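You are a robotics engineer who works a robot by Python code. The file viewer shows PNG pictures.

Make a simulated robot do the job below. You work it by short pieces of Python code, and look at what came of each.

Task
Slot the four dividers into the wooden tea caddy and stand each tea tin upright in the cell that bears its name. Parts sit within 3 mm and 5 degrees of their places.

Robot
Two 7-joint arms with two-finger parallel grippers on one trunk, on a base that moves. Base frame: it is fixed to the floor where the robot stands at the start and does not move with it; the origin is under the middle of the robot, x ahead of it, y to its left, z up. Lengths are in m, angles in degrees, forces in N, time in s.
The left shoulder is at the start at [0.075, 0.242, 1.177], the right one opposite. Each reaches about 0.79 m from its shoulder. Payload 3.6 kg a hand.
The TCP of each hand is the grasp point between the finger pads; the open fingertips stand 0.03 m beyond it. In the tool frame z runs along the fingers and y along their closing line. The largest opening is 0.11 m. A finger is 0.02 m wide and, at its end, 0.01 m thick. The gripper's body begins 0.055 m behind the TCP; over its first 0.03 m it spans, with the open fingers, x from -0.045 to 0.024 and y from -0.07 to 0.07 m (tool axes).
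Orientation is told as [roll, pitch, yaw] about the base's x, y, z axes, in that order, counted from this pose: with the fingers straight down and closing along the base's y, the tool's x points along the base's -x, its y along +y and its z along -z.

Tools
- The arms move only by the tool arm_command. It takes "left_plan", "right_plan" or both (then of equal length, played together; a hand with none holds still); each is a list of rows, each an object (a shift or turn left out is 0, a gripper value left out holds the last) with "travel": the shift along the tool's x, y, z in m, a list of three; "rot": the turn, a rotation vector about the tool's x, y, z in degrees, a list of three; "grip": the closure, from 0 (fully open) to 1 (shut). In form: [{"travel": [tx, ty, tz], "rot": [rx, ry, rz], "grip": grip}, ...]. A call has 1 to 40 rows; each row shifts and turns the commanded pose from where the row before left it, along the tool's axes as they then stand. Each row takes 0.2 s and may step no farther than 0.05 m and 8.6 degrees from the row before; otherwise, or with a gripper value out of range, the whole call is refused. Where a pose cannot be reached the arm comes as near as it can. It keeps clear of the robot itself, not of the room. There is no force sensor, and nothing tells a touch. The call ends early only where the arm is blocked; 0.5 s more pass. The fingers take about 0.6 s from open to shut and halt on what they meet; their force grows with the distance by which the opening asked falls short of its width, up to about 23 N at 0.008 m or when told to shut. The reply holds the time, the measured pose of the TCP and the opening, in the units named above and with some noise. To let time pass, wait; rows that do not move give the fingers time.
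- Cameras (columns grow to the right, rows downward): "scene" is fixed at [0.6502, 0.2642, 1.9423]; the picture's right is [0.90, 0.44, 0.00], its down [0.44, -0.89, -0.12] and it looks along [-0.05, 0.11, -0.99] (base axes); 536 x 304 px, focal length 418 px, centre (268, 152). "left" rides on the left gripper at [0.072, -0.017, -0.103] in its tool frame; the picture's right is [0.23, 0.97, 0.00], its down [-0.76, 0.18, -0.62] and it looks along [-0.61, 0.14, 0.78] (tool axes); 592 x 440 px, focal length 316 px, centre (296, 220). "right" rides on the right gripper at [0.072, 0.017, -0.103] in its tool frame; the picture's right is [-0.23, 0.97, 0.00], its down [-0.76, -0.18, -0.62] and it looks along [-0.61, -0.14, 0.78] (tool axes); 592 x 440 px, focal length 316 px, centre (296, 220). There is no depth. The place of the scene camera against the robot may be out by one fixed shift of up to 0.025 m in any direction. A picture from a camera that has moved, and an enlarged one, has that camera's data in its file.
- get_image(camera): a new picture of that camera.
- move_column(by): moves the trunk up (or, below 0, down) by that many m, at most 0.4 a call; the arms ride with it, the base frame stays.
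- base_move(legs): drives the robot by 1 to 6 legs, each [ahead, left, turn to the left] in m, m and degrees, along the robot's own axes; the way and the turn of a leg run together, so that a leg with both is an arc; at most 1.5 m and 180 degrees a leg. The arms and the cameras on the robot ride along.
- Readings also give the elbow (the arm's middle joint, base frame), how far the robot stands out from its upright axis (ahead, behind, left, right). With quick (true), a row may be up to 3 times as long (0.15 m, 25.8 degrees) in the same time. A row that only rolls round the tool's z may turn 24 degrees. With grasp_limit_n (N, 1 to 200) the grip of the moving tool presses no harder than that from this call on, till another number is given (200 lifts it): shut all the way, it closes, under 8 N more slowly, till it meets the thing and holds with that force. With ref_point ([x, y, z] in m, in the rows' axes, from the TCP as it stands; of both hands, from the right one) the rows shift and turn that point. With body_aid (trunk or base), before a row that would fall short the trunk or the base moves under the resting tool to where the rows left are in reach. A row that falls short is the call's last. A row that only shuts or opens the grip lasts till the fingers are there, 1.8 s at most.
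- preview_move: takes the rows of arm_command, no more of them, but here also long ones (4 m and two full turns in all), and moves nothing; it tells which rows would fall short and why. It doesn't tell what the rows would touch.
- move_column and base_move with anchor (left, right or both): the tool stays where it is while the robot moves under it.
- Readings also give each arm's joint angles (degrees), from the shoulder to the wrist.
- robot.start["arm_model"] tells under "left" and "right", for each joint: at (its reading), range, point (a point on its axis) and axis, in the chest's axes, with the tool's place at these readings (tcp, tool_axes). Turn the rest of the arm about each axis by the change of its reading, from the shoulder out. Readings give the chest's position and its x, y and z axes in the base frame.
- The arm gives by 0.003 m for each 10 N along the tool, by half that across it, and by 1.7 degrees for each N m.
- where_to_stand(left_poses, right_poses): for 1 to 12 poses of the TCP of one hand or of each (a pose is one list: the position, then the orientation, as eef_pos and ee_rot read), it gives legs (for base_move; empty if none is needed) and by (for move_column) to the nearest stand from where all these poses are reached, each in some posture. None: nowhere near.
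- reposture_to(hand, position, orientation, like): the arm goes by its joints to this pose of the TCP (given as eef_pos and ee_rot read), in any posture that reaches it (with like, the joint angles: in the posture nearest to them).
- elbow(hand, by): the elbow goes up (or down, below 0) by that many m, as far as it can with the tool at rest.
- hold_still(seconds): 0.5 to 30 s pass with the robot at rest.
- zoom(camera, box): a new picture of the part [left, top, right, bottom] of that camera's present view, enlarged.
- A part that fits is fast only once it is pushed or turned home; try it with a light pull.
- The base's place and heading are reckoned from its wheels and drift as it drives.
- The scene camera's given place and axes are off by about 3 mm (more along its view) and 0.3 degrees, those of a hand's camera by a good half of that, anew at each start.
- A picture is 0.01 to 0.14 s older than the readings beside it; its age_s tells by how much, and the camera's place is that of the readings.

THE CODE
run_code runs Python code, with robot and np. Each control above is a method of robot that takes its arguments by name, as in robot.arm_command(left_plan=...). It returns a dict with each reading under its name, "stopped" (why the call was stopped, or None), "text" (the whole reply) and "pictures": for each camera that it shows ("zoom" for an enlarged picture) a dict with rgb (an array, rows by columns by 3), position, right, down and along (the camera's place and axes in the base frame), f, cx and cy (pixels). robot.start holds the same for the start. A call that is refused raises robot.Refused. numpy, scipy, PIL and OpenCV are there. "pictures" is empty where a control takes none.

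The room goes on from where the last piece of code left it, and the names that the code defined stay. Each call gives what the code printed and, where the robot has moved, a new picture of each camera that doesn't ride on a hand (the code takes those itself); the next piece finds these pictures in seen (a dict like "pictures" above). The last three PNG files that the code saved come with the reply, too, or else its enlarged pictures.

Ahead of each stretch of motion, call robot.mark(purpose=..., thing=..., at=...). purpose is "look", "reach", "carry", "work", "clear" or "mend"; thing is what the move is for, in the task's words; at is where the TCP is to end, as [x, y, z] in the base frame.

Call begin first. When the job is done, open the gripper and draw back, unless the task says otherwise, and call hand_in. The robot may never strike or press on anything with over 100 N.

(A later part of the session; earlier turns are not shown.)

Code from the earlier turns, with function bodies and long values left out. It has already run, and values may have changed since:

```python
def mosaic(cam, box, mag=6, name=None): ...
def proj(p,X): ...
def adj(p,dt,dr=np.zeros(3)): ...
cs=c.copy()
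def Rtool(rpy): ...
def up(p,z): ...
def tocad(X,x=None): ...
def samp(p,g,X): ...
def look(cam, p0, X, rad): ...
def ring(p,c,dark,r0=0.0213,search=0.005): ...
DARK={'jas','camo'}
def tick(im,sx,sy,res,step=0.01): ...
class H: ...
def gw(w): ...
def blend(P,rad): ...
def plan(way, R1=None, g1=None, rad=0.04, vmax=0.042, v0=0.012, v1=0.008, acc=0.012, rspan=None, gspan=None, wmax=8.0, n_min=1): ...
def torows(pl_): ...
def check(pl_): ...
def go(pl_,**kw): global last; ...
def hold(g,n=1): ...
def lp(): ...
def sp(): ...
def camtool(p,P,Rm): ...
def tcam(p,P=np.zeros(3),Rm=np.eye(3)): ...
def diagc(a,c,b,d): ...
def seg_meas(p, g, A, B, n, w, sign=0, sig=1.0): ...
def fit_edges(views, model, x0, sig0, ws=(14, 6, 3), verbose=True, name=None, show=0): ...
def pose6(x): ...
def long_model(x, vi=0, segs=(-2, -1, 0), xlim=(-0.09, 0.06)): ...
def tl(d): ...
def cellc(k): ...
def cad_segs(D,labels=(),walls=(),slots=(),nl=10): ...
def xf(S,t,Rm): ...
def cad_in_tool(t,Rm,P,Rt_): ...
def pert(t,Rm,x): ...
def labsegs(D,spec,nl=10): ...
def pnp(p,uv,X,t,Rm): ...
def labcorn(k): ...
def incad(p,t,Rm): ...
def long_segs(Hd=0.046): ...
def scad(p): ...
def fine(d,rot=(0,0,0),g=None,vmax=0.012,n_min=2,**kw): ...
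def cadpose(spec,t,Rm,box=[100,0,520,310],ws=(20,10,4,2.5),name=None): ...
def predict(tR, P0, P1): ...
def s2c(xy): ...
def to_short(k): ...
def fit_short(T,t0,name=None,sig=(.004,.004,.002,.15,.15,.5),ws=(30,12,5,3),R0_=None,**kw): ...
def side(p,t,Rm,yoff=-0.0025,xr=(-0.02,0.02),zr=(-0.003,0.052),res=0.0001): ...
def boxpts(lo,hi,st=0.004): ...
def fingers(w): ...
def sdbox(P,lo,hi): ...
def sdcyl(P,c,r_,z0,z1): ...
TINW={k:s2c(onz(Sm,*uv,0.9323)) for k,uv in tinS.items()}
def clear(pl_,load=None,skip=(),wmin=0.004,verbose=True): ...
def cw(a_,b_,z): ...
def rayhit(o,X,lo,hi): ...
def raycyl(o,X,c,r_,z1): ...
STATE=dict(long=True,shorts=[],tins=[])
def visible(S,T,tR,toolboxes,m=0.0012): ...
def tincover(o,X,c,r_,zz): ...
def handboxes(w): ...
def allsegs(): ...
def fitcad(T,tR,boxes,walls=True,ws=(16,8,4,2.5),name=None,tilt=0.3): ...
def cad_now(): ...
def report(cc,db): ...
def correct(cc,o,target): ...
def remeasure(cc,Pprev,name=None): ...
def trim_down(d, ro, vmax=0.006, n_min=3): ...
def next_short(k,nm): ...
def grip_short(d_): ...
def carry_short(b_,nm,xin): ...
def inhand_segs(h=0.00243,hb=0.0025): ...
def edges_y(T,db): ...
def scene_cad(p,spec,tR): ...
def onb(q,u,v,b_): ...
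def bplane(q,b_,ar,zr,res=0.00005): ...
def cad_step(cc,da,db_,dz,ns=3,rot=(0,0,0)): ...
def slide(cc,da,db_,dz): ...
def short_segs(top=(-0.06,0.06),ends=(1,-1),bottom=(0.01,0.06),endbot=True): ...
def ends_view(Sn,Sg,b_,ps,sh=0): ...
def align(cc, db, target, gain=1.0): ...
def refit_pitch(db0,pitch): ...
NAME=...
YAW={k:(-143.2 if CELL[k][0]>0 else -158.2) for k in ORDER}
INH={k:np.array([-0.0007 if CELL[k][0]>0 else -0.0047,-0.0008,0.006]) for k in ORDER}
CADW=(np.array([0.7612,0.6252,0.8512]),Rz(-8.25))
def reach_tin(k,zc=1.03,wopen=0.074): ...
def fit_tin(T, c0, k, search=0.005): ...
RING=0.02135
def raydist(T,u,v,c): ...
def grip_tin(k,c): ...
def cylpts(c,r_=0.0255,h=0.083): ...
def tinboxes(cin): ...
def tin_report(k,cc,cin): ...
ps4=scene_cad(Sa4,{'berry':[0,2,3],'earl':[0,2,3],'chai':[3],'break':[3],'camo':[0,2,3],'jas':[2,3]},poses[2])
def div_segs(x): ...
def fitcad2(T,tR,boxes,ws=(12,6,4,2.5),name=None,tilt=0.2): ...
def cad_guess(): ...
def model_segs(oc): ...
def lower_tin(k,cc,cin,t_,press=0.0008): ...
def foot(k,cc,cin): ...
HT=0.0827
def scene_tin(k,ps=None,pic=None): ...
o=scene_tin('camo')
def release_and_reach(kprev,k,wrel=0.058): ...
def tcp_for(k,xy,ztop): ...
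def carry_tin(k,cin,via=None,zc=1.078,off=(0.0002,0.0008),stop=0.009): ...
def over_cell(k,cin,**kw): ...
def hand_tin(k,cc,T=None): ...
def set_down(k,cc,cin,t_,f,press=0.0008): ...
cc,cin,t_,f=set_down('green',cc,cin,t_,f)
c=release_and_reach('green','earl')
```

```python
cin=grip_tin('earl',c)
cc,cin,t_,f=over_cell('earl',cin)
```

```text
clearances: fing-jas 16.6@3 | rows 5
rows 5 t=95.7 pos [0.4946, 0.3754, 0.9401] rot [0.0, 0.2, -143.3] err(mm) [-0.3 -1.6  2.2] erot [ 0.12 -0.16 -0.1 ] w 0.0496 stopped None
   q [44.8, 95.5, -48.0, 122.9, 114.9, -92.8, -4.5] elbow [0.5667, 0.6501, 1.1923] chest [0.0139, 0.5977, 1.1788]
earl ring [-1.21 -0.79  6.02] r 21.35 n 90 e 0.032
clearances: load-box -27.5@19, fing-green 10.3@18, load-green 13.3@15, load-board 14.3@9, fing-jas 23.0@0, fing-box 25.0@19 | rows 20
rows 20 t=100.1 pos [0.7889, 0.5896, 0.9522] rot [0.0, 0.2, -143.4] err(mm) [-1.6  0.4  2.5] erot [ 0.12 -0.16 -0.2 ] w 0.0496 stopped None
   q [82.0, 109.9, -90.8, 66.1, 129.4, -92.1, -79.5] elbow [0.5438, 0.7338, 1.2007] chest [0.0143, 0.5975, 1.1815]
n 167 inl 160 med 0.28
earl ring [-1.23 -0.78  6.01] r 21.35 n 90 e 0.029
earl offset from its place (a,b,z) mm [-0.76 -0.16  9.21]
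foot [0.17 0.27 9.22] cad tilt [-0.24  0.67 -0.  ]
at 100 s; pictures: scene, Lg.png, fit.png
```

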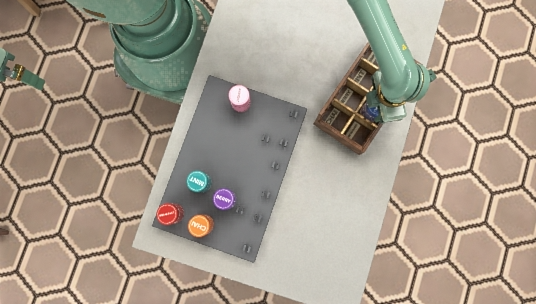

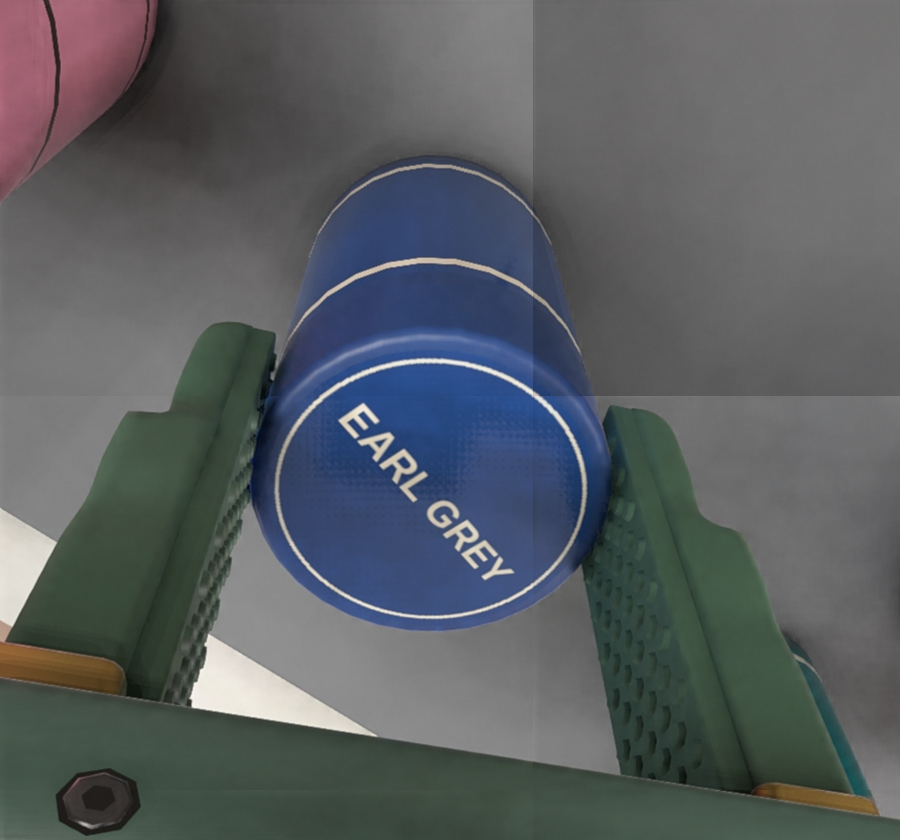

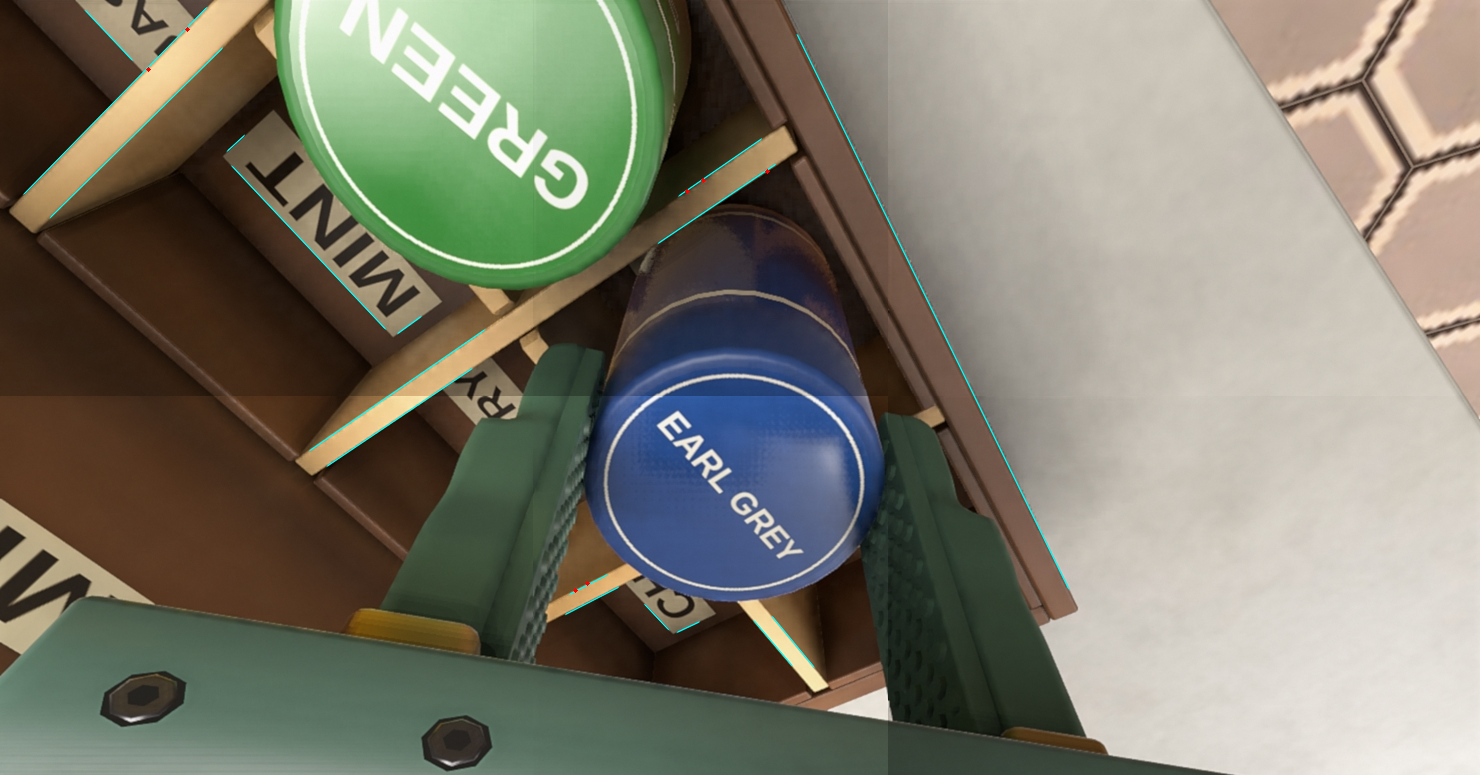

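```python
cc,cin,t_,f=set_down('earl',cc,cin,t_,f)
assert np.linalg.norm((t_+f)[:2]/2)<0.0018 and abs(f[2])<0.0012
c=release_and_reach('earl','break')
```

```text
rows 3 t=101.0 pos [0.79, 0.5889, 0.9434] rot [0.1, 0.3, -143.3] err(mm) [-0.6 -0.1  3.7] erot [ 0.1 -0.3 -0.1] w 0.0496 stopped None
   q [82.2, 109.4, -92.8, 65.8, 129.2, -89.8, -80.6] elbow [0.545, 0.7328, 1.2003] chest [0.0137, 0.5982, 1.1809]
n 150 inl 141 med 0.24
earl ring [-1.23 -0.78  6.02] r 21.35 n 90 e 0.028
earl offset from its place (a,b,z) mm [-0.79 -0.89  0.4 ]
foot [ 0.42 -0.65  0.41] cad tilt [-0.48  0.72 -0.  ]
rows 1 t=101.8 pos [0.79, 0.5902, 0.9405] rot [0.0, 0.3, -143.3] err(mm) [-0.6  1.2  0.8] erot [ 0.18 -0.24 -0.1 ] w 0.0579 stopped None
   q [82.2, 109.4, -93.1, 65.9, 129.2, -89.5, -80.7] elbow [0.545, 0.7328, 1.2003] chest [0.0142, 0.5978, 1.1812]
clearances: fing-green 9.4@0, fing-break 18.4@18, fing-box 18.8@0, fing-board 25.5@6 | rows 19
rows 19 t=106.2 pos [0.4482, 0.1312, 0.9755] rot [0.0, 0.0, -143.0] err(mm) [-3.9  0.3  0.5] erot [-0.  -0.   0.2] w 0.0741 stopped None
   q [80.9, 44.9, -60.5, 72.3, 117.5, -126.9, 5.8] elbow [0.4892, 0.4154, 1.1152] chest [0.0139, 0.5975, 1.1799]
break ring [-0.34  1.48 41.73] r 21.39 n 90 e 0.012
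scene: earl offset [-0.44 -1.19] r 21.41 n 90 e 0.019
at 106 s; pictures: scene, fit.png, Lt.png
```

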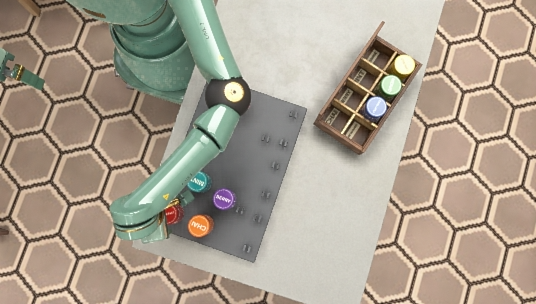

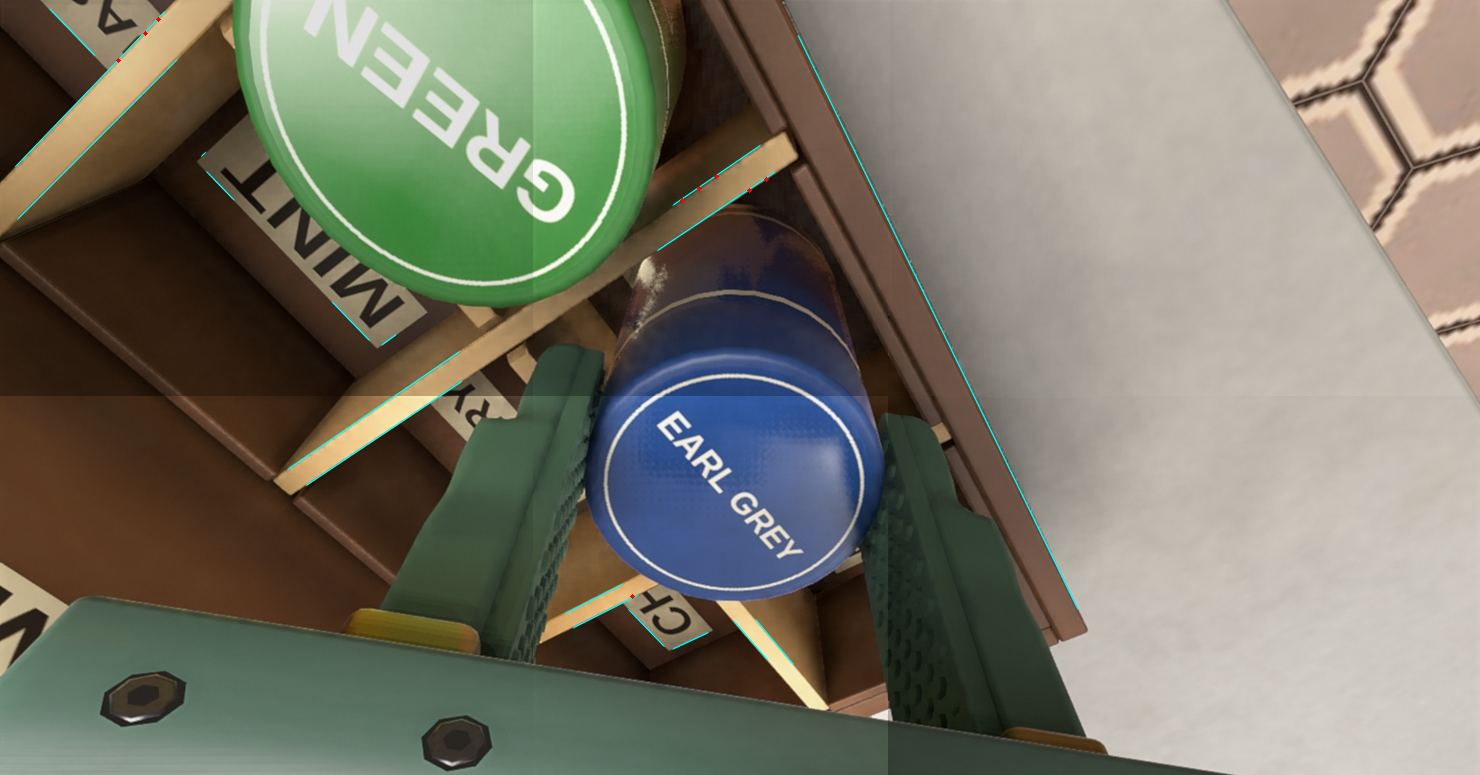

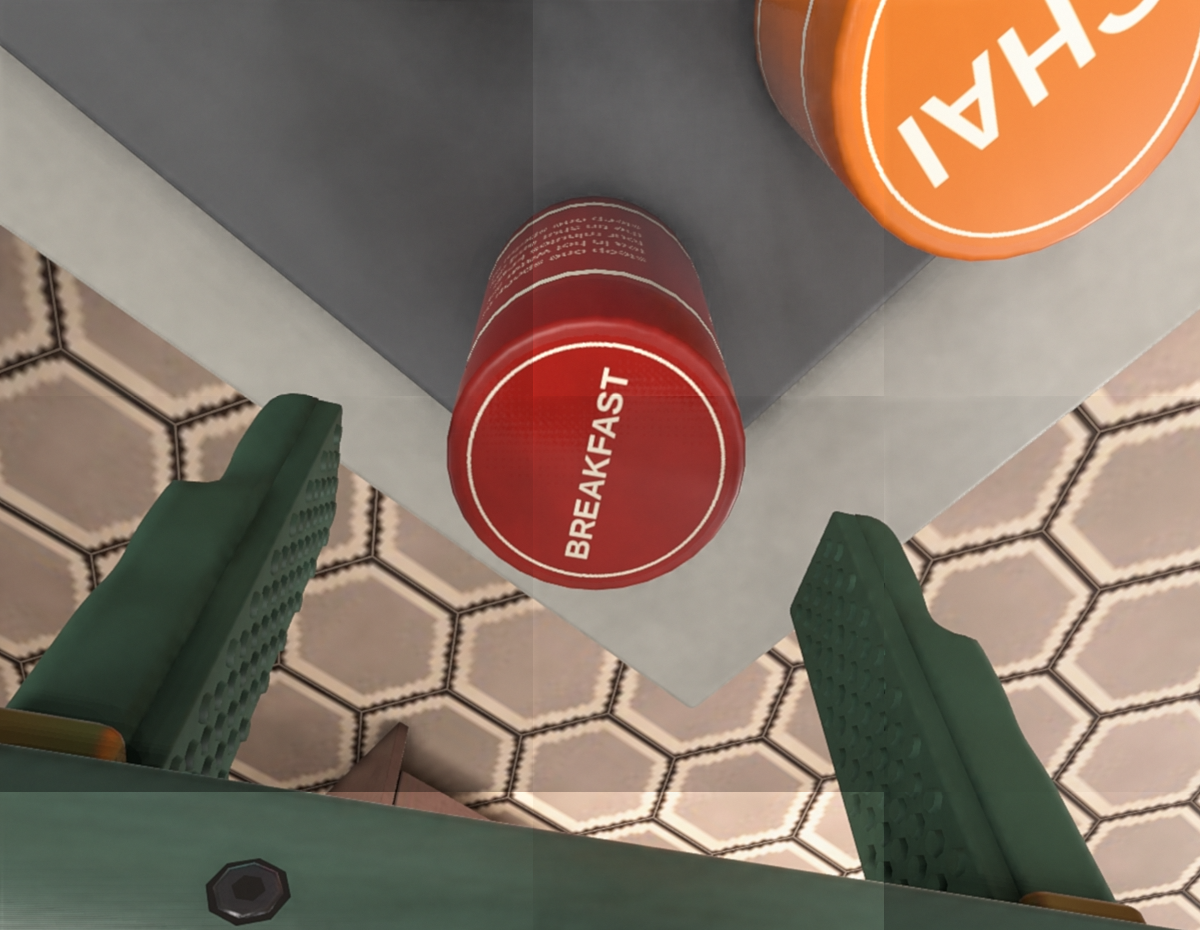

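```python
cin=grip_tin('break',c)
cc,cin,t_,f=over_cell('break',cin,zc=1.052)
```

```text
clearances:  | rows 5
rows 5 t=107.9 pos [0.4527, 0.1297, 0.9403] rot [-0.1, 0.2, -143.1] err(mm) [-1.1  0.4  1. ] erot [ 0.2 -0.1  0.1] w 0.0496 stopped None
   q [77.0, 43.9, -59.4, 70.3, 112.1, -122.0, 1.2] elbow [0.486, 0.4155, 1.1018] chest [0.0138, 0.5974, 1.1799]
break ring [-0.75 -0.79  7.76] r 21.01 n 90 e 0.028
clearances: load-box -27.6@21, fing-earl 10.7@20, load-earl 13.3@18, load-chai 19.5@4, fing-box 26.8@21, load-mint 27.7@6, load-berry 27.7@6 | rows 22
rows 22 t=112.7 pos [0.7806, 0.5252, 0.9525] rot [0.0, 0.1, -143.2] err(mm) [-0.2  0.6  1. ] erot [ 0.06 -0.08 -0.  ] w 0.0496 stopped None
   q [77.6, 103.6, -84.3, 66.7, 128.6, -93.5, -71.3] elbow [0.5555, 0.701, 1.1963] chest [0.014, 0.5977, 1.1799]
n 125 inl 120 med 0.15
break ring [-0.8  -0.79  7.74] r 21.35 n 90 e 0.023
break offset from its place (a,b,z) mm [ 0.03 -0.37  7.76]
foot [ 1.   -0.18  7.76] cad tilt [-0.39  0.57 -0.  ]
at 113 s; pictures: scene, Lg.png, fit.png
```

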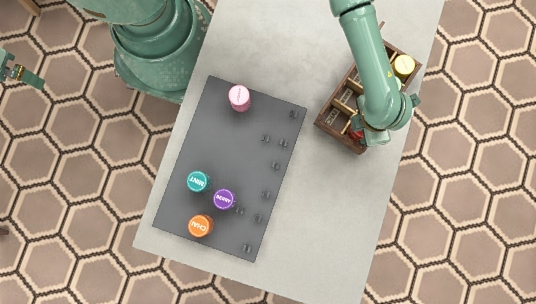

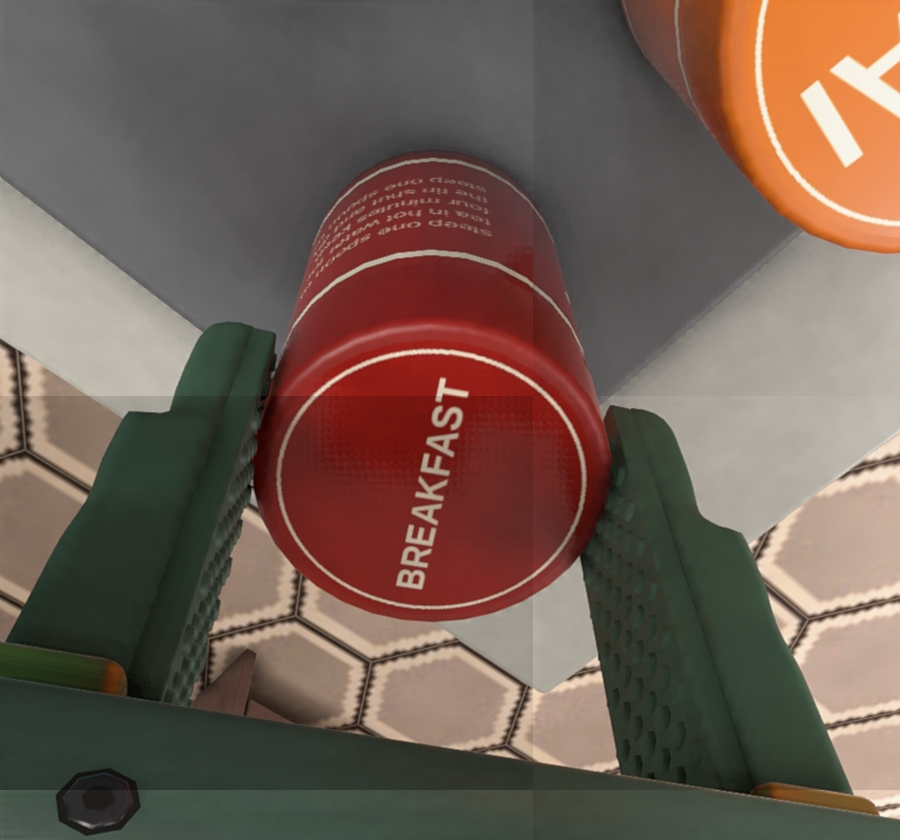

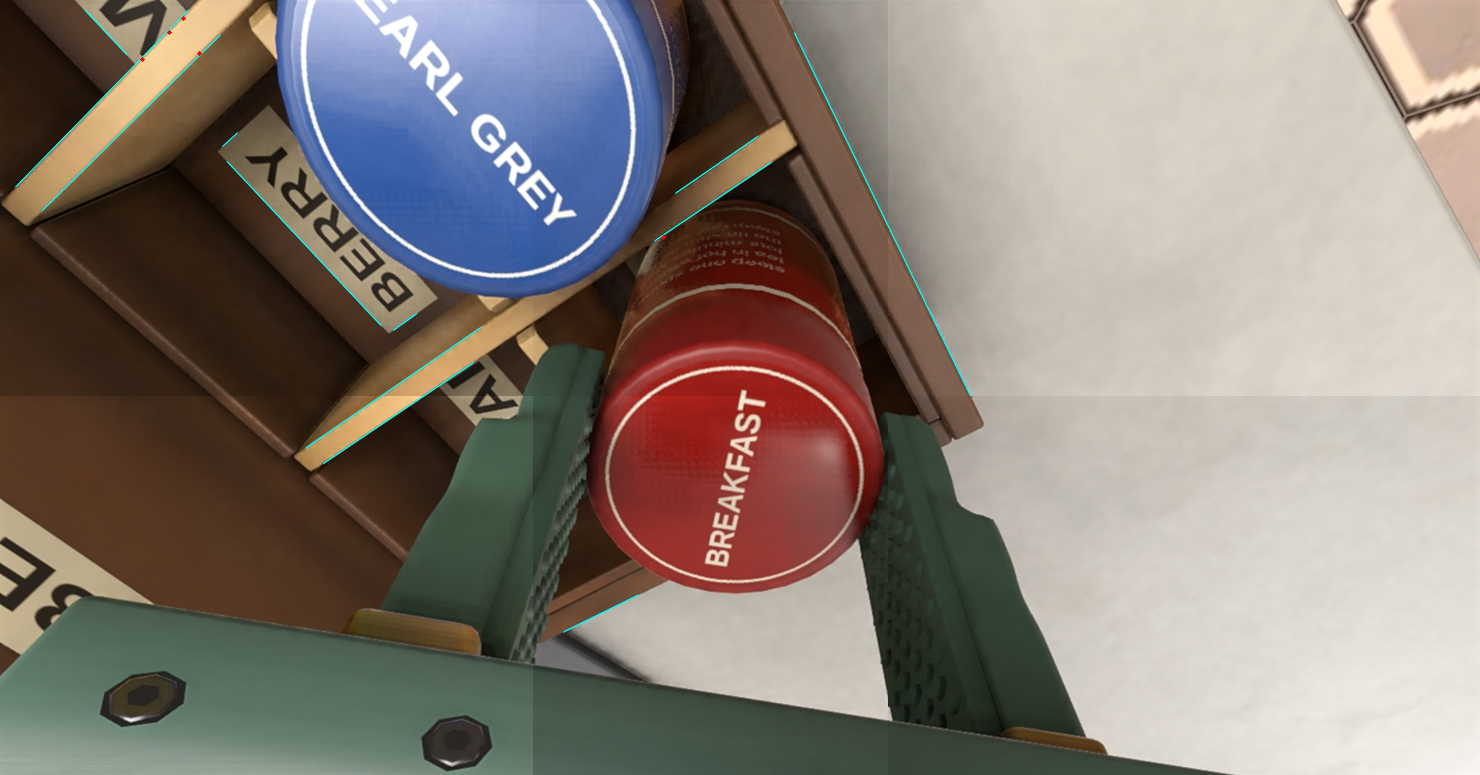

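```python
for k_ in('chai','berry','mint','jas'): INH[k_]=np.array([-0.0045,-0.0008,0.007])
cc,cin,t_,f=set_down('break',cc,cin,t_,f)
assert np.linalg.norm((t_+f)[:2]/2)<0.0018 and abs(f[2])<0.0012
c=release_and_reach('break','chai')
```

```text
rows 3 t=113.5 pos [0.7801, 0.5252, 0.9443] rot [0.1, 0.0, -143.3] err(mm) [-0.1  0.3  1.4] erot [-0.08 -0.06 -0.1 ] w 0.0496 stopped None
   q [77.3, 103.6, -85.7, 67.0, 128.4, -91.5, -72.2] elbow [0.5566, 0.7005, 1.1941] chest [0.014, 0.5977, 1.1799]
n 109 inl 105 med 0.28
break ring [-0.82 -0.79  7.76] r 21.35 n 90 e 0.03
break offset from its place (a,b,z) mm [-0.82  0.56  0.22]
foot [0.09 0.79 0.22] cad tilt [-0.34  0.56 -0.  ]
rows 1 t=114.1 pos [0.7795, 0.5256, 0.9434] rot [0.1, 0.1, -143.3] err(mm) [-0.7  0.7  0.5] erot [-0.02 -0.14 -0.1 ] w 0.0573 stopped None
   q [77.3, 103.6, -85.7, 67.2, 128.3, -91.3, -72.0] elbow [0.5566, 0.7005, 1.1941] chest [0.014, 0.5976, 1.1799]
clearances: fing-earl 10.1@0, fing-chai 19.0@15, fing-box 22.0@0, fing-berry 22.1@15 | rows 16
rows 16 t=117.7 pos [0.534, 0.1406, 0.9776] rot [0.1, 0.1, -158.0] err(mm) [-2.  -0.2  1.6] erot [-0.06 -0.13  0.2 ] w 0.0737 stopped None
   q [82.2, 47.6, -59.1, 59.5, 113.9, -124.2, -25.9] elbow [0.5002, 0.428, 1.1273] chest [0.014, 0.5991, 1.1834]
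chai ring [-2.8  -0.79 44.31] r 21.16 n 90 e 0.021
scene: break offset [-0.62  0.27] r 21.42 n 90 e 0.02
at 118 s; pictures: scene, fit.png, Lt.png
```

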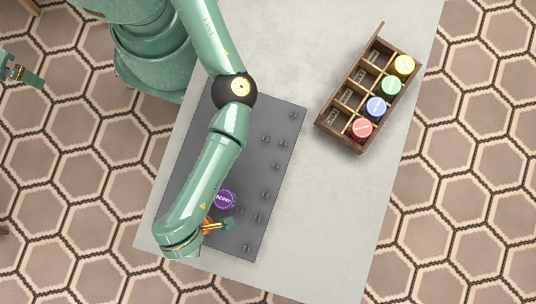

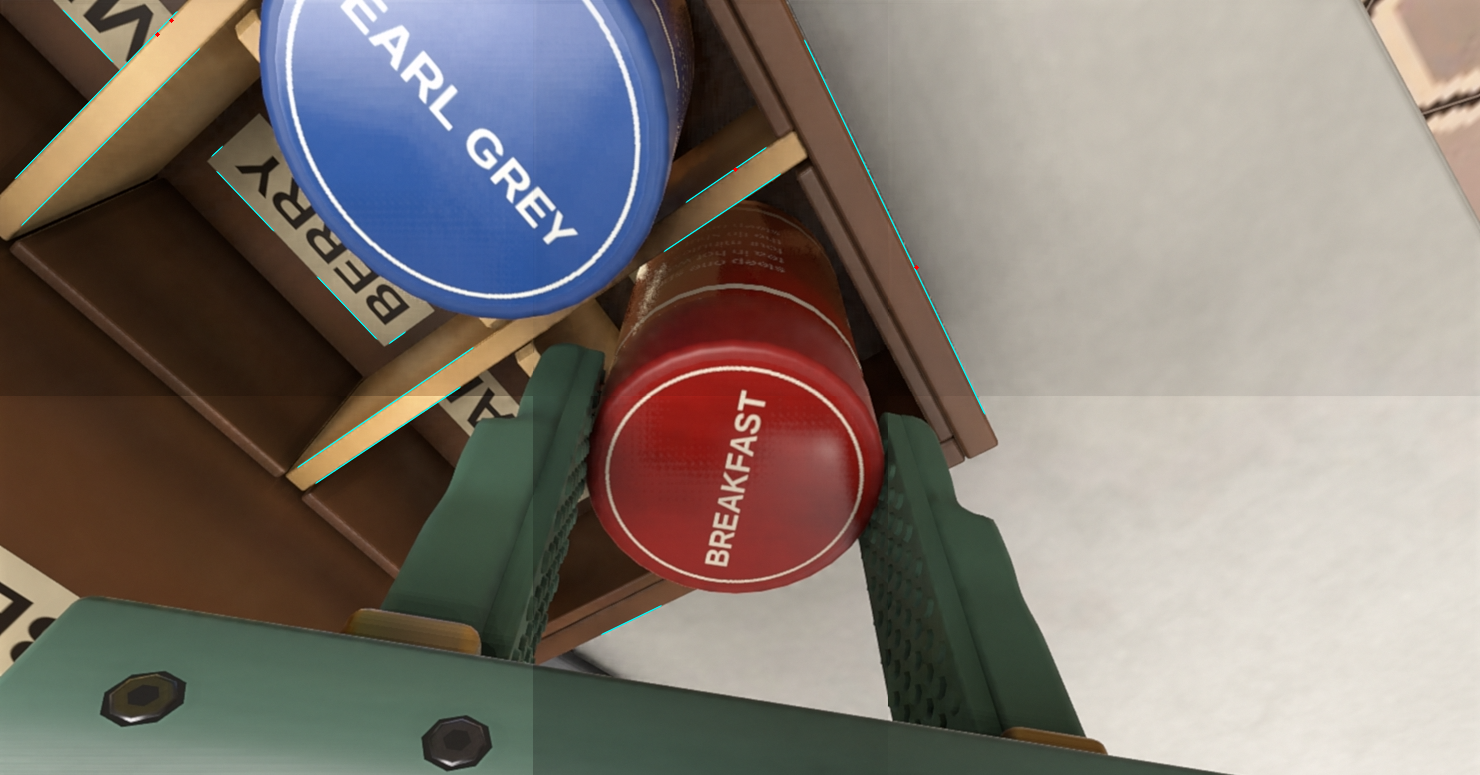

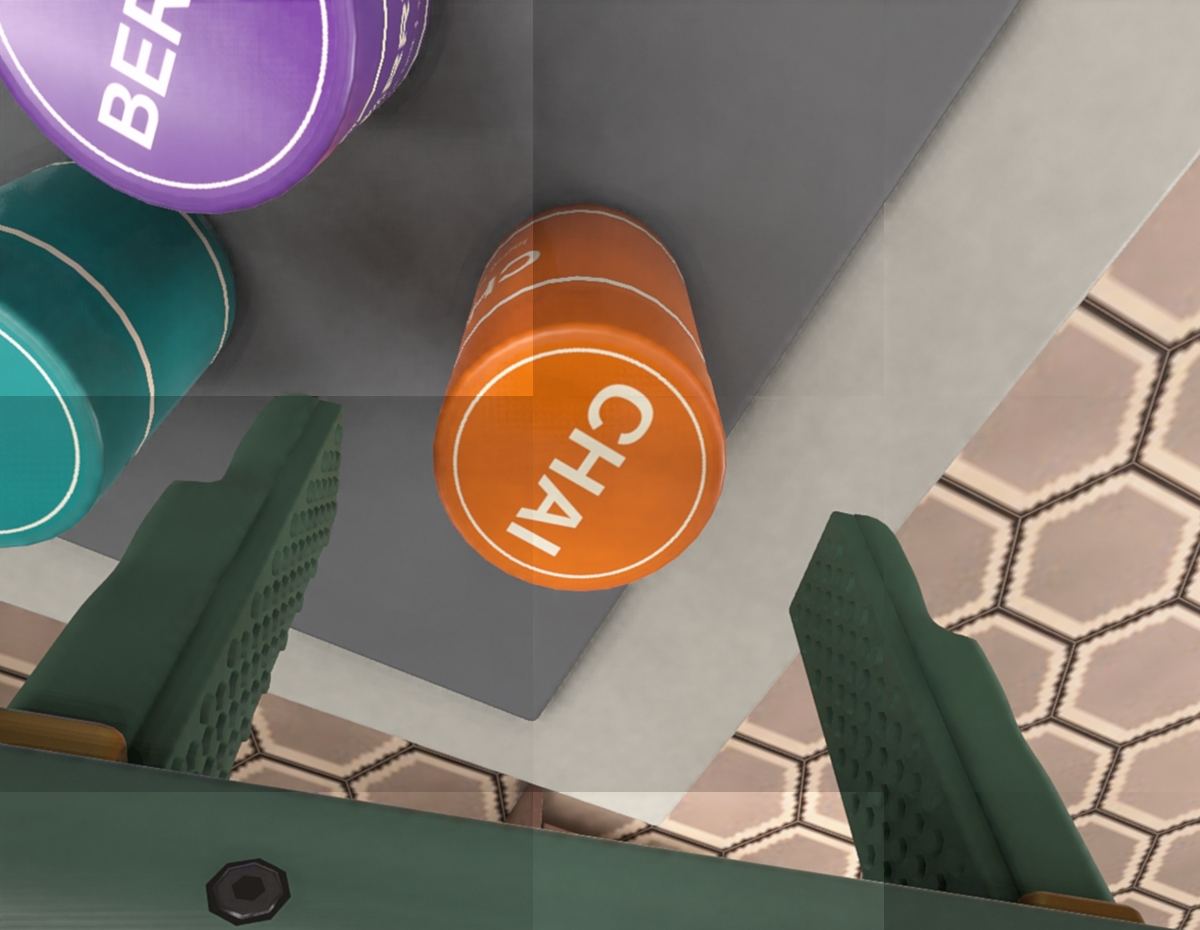

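```python
cin=grip_tin('chai',c)
for zc in (1.06,1.08,1.09,1.1):
    fin,pl_,o=carry_tin('chai',cin,zc=zc,off=(0.0005,0.0006));print(zc,check(pl_))
```

```text
clearances: fing-berry 15.6@1 | rows 5
rows 5 t=119.3 pos [0.5369, 0.1416, 0.9414] rot [-0.1, 0.0, -158.0] err(mm) [-0.7  0.2  2.7] erot [0.09 0.04 0.2 ] w 0.0497 stopped None
   q [77.9, 47.1, -58.2, 58.3, 109.3, -118.2, -30.4] elbow [0.4967, 0.4293, 1.1134] chest [0.0141, 0.5992, 1.1834]
chai ring [-5.27 -0.83  7.21] r 21.31 n 90 e 0.03
clearances: load-box -27.5@20, load-board -3.4@14, fing-board 8.7@18, load-break 13.5@16, fing-break 15.3@19, fing-berry 20.4@0, load-berry 25.7@4, fing-box 26.2@20 | rows 21
1.06 every row is in reach
clearances: load-box -27.6@20, load-board 4.9@15, fing-board 8.7@18, load-break 13.5@16, fing-break 15.3@19, fing-berry 20.5@0, fing-box 26.2@20 | rows 21
1.08 every row is in reach
clearances: load-box -27.6@21, load-board 6.9@16, fing-board 8.7@19, load-break 13.5@17, fing-break 15.3@20, fing-berry 20.5@0, fing-box 26.2@21 | rows 22
1.09 every row is in reach
clearances: load-box -27.6@21, load-board 7.6@16, fing-board 8.7@19, load-break 13.5@17, fing-break 15.3@20, fing-berry 20.5@0, fing-box 26.2@21 | rows 22
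1.1 every row is in reach
at 119 s; pictures: scene, Lg.png
```

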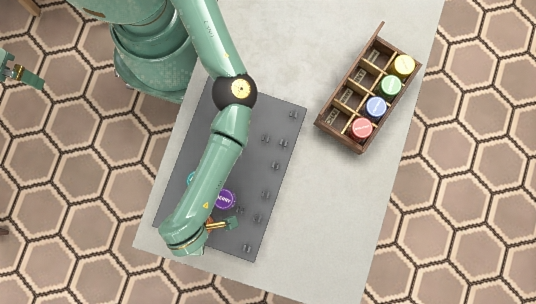

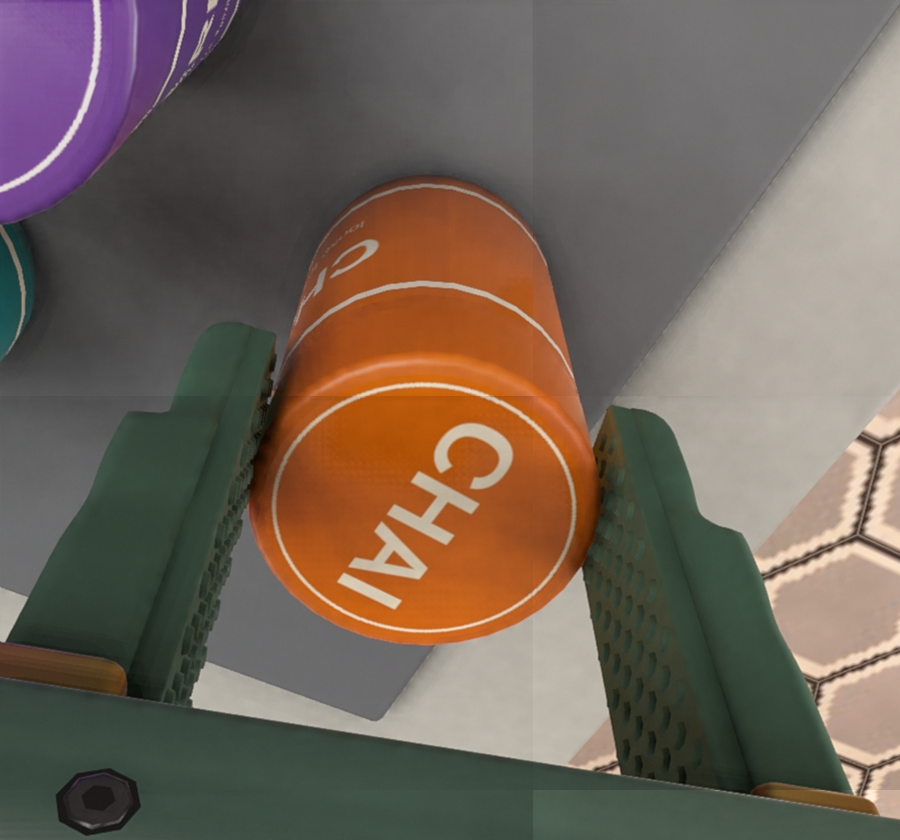

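```python
def carry_tin(k,cin,zc=1.095,off=(0.0005,0.0006),stop=0.009):
    c=cellc(k);Rm=Rtool([0,0,YAW[k]]);fin=cw(c[0]+off[0],c[1]+off[1],0.852+HT)-Rm@cin;pre=fin+[0,0,stop]
    way=[up(H.p,zc),np.array(up(pre,zc))+CADW[1]@np.array([0.009,0,0]),up(pre,fin[2]+0.08),pre]
    pl_=plan(way,Rm,None,rad=[0.07,0.038,0.012],rspan=(0.09,0.09),v0=0.008,v1=0.004,acc=0.006)
    o=clear(pl_,cylpts(cin),skip=[k],wmin=0.05)
    for p,R_,g_ in pl_[len(pl_)//2:]:
        if p[2]<fin[2]+0.06: assert np.linalg.norm(p[:2]-fin[:2])<0.0006
    return fin,pl_,o
cc,cin,t_,f=over_cell('chai',cin)
```

```text
clearances: load-box -27.6@21, load-board 8.4@18, fing-board 8.7@19, load-break 12.8@17, fing-break 15.3@20, fing-berry 20.5@0, fing-box 26.2@21 | rows 22
rows 22 t=124.0 pos [0.7204, 0.537, 0.9524] rot [0.0, 0.0, -158.1] err(mm) [-0.4  1.9  1.5] erot [0.  0.  0.1] w 0.0497 stopped None
   q [113.5, 115.0, -102.7, 88.3, 119.3, -110.1, -66.9] elbow [0.5291, 0.7579, 1.1416] chest [0.014, 0.598, 1.1788]
n 142 inl 134 med 0.1
chai ring [-5.27 -0.83  7.19] r 21.35 n 90 e 0.028
chai offset from its place (a,b,z) mm [-0.21  0.65  8.16]
foot [0.29 0.94 8.17] cad tilt [-0.   0.4 -0. ]
at 124 s; pictures: scene, fit.png
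```

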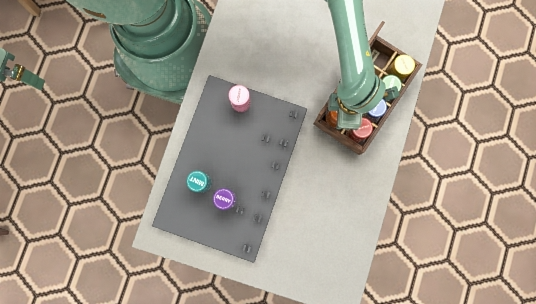

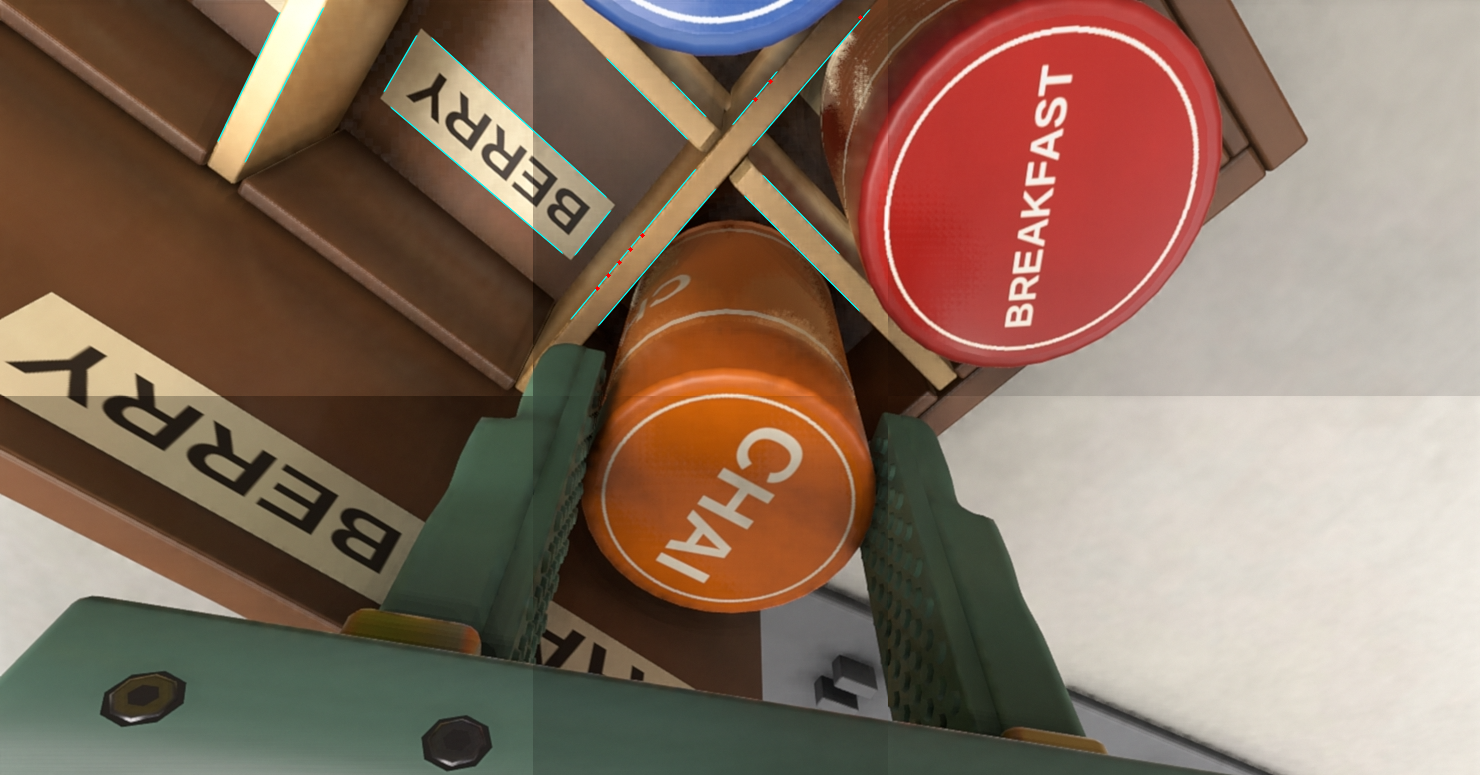

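```python
cc,cin,t_,f=set_down('chai',cc,cin,t_,f)
print(t_,f)
```

```text
rows 3 t=124.9 pos [0.7198, 0.534, 0.944] rot [0.0, 0.0, -158.0] err(mm) [-0.8 -0.2  2.1] erot [0.  0.  0.2] w 0.0497 stopped None
   q [113.7, 114.7, -104.4, 88.1, 118.3, -108.0, -67.6] elbow [0.5327, 0.7573, 1.1431] chest [0.0139, 0.5981, 1.1789]
n 103 inl 91 med 0.2
chai ring [-5.28 -0.83  7.2 ] r 21.35 n 90 e 0.034
chai offset from its place (a,b,z) mm [-0.37 -0.09  0.02]
foot [0.2  0.57 0.02] cad tilt [ 0.2   0.57 -0.  ]
[-0.0004 -0.0001  0.    ] [0.0002 0.0006 0.    ]
at 125 s; pictures: scene, fit.png
```

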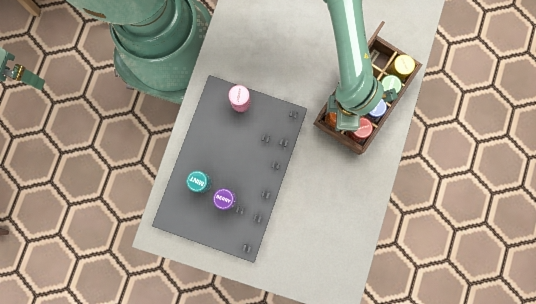

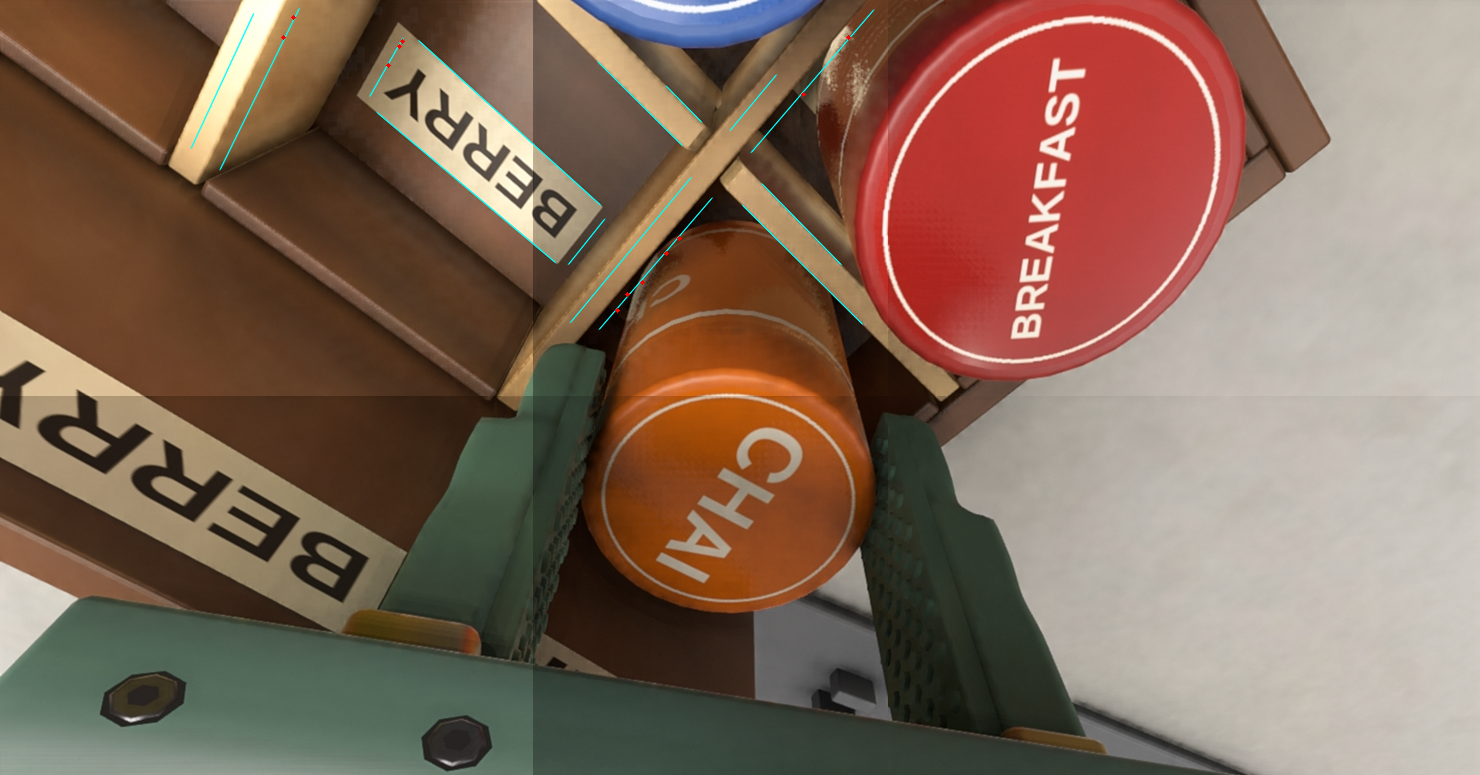

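```python
def release_and_reach(kprev,k,wrel=0.057):
    # dry run first, with the grip as it will be
    g0=H.g;H.g=gw(wrel)
    try:
        g,pl_=reach_tin(k);o=clear(pl_,skip=[kprev])
    finally: H.g=g0
    assert min([v for (a_,b_),(v,i) in o.items() if i>2]+[1])>0.005,o
    robot.mark(purpose='clear',thing=NAME[kprev],at=[float(H.p[0]),float(H.p[1]),1.0])
    go(hold(gw(wrel)))
    c=cellc(kprev);TINW[kprev]=cw(c[0],c[1],0)[:2];STATE['tins'].append(kprev)
    g,pl_=reach_tin(k)
    robot.mark(purpose='reach',thing=NAME[k],at=g.round(4).tolist())
    go(pl_)
    T=tcam(mosaic('left',[100,0,500,310],3,'Lt.png'));c=fit_tin(T,INH[k]+[0,0,0.036],k,0.006)
    scene_tin(kprev);return c
assert np.linalg.norm((t_+f)[:2]/2)<0.0018 and abs(f[2])<0.0012
c=release_and_reach('chai','berry');print(c,INH['berry'])
```

```text
clearances: fing-board 6.8@0, fing-break 15.8@0, fing-berry 19.0@13, fing-box 20.9@0, body-board 27.9@0 | rows 14
rows 1 t=125.4 pos [0.7205, 0.5349, 0.9436] rot [0.0, 0.0, -158.0] err(mm) [-0.1  0.7  1.7] erot [0.  0.  0.2] w 0.0568 stopped None
   q [113.7, 114.8, -104.5, 88.2, 118.2, -107.9, -67.7] elbow [0.5341, 0.7562, 1.1448] chest [0.0139, 0.598, 1.1789]
rows 14 t=128.7 pos [0.5598, 0.2256, 0.9763] rot [-0.2, 0.2, -158.2] err(mm) [0.5 2.7 0.3] erot [ 0.26 -0.11  0.  ] w 0.0734 stopped None
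   q [96.2, 68.1, -88.3, 81.1, 123.8, -108.6, -28.9] elbow [0.5513, 0.514, 1.1738] chest [0.0141, 0.5976, 1.1808]
berry ring [-5.23  0.67 42.89] r 21.37 n 90 e 0.029
scene: chai offset [-0.57 -2.1 ] r 21.41 n 90 e 0.02
[-0.0052  0.0007  0.0429] [-0.0045 -0.0008  0.007 ]
at 129 s; pictures: scene, Lt.png
```

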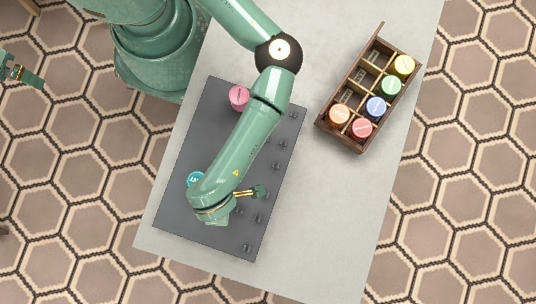

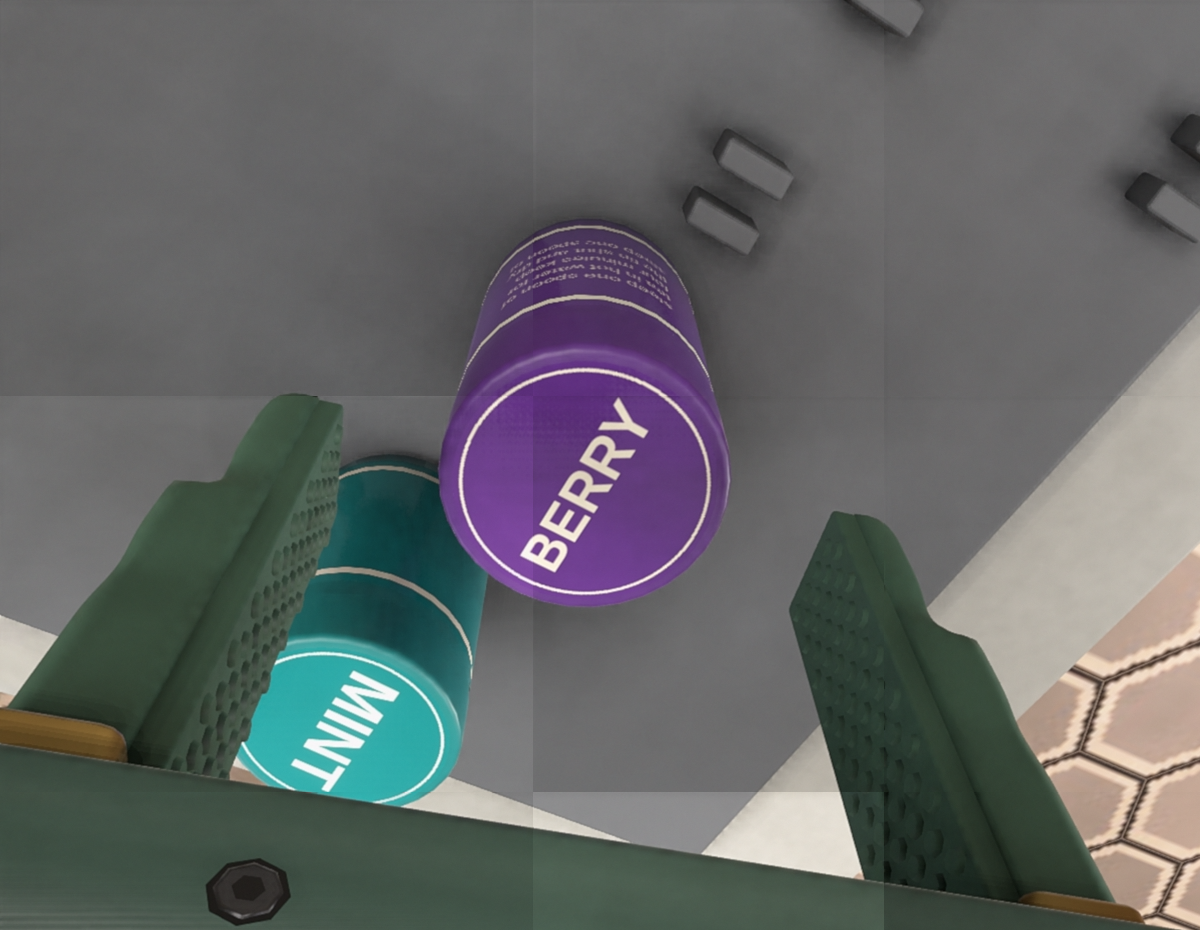

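```python
cin=grip_tin('berry',c); cc,cin,t_,f=over_cell('berry',cin)
print(t_,f)
```

```text
clearances:  | rows 5
rows 5 t=130.2 pos [0.5593, 0.2228, 0.9422] rot [-0.1, 0.2, -158.2] err(mm) [0.2 1.5 2.1] erot [ 0.17 -0.15  0.  ] w 0.0497 stopped None
   q [91.5, 67.1, -88.1, 79.9, 119.8, -102.4, -32.0] elbow [0.5508, 0.5129, 1.1599] chest [0.0141, 0.5977, 1.1808]
berry ring [-3.54 -0.78  8.16] r 21.13 n 90 e 0.022
clearances: load-box -27.5@21, fing-board 7.1@19, fing-chai 7.5@20, load-board 8.4@18, load-earl 12.5@17, load-chai 14.6@18, fing-earl 17.0@20, fing-box 27.2@21, load-mint 27.5@0, fing-break 27.9@20 | rows 22
rows 22 t=135.0 pos [0.7277, 0.6007, 0.9538] rot [-0.1, 0.1, -158.2] err(mm) [-0.8  1.9  1.9] erot [ 0.13 -0.06  0.  ] w 0.0497 stopped None
   q [116.5, 122.8, -100.6, 87.7, 118.4, -115.2, -73.0] elbow [0.5083, 0.7896, 1.1295] chest [0.0143, 0.5981, 1.1803]
n 173 inl 173 med 0.11
berry ring [-3.56 -0.79  8.15] r 21.35 n 90 e 0.026
berry offset from its place (a,b,z) mm [0.37 0.84 7.26]
foot [0.81 1.28 7.26] cad tilt [ 0.11  0.42 -0.  ]
[0.0004 0.0008 0.0073] [0.0008 0.0013 0.0073]
at 135 s; pictures: scene, Lg.png, fit.png
```

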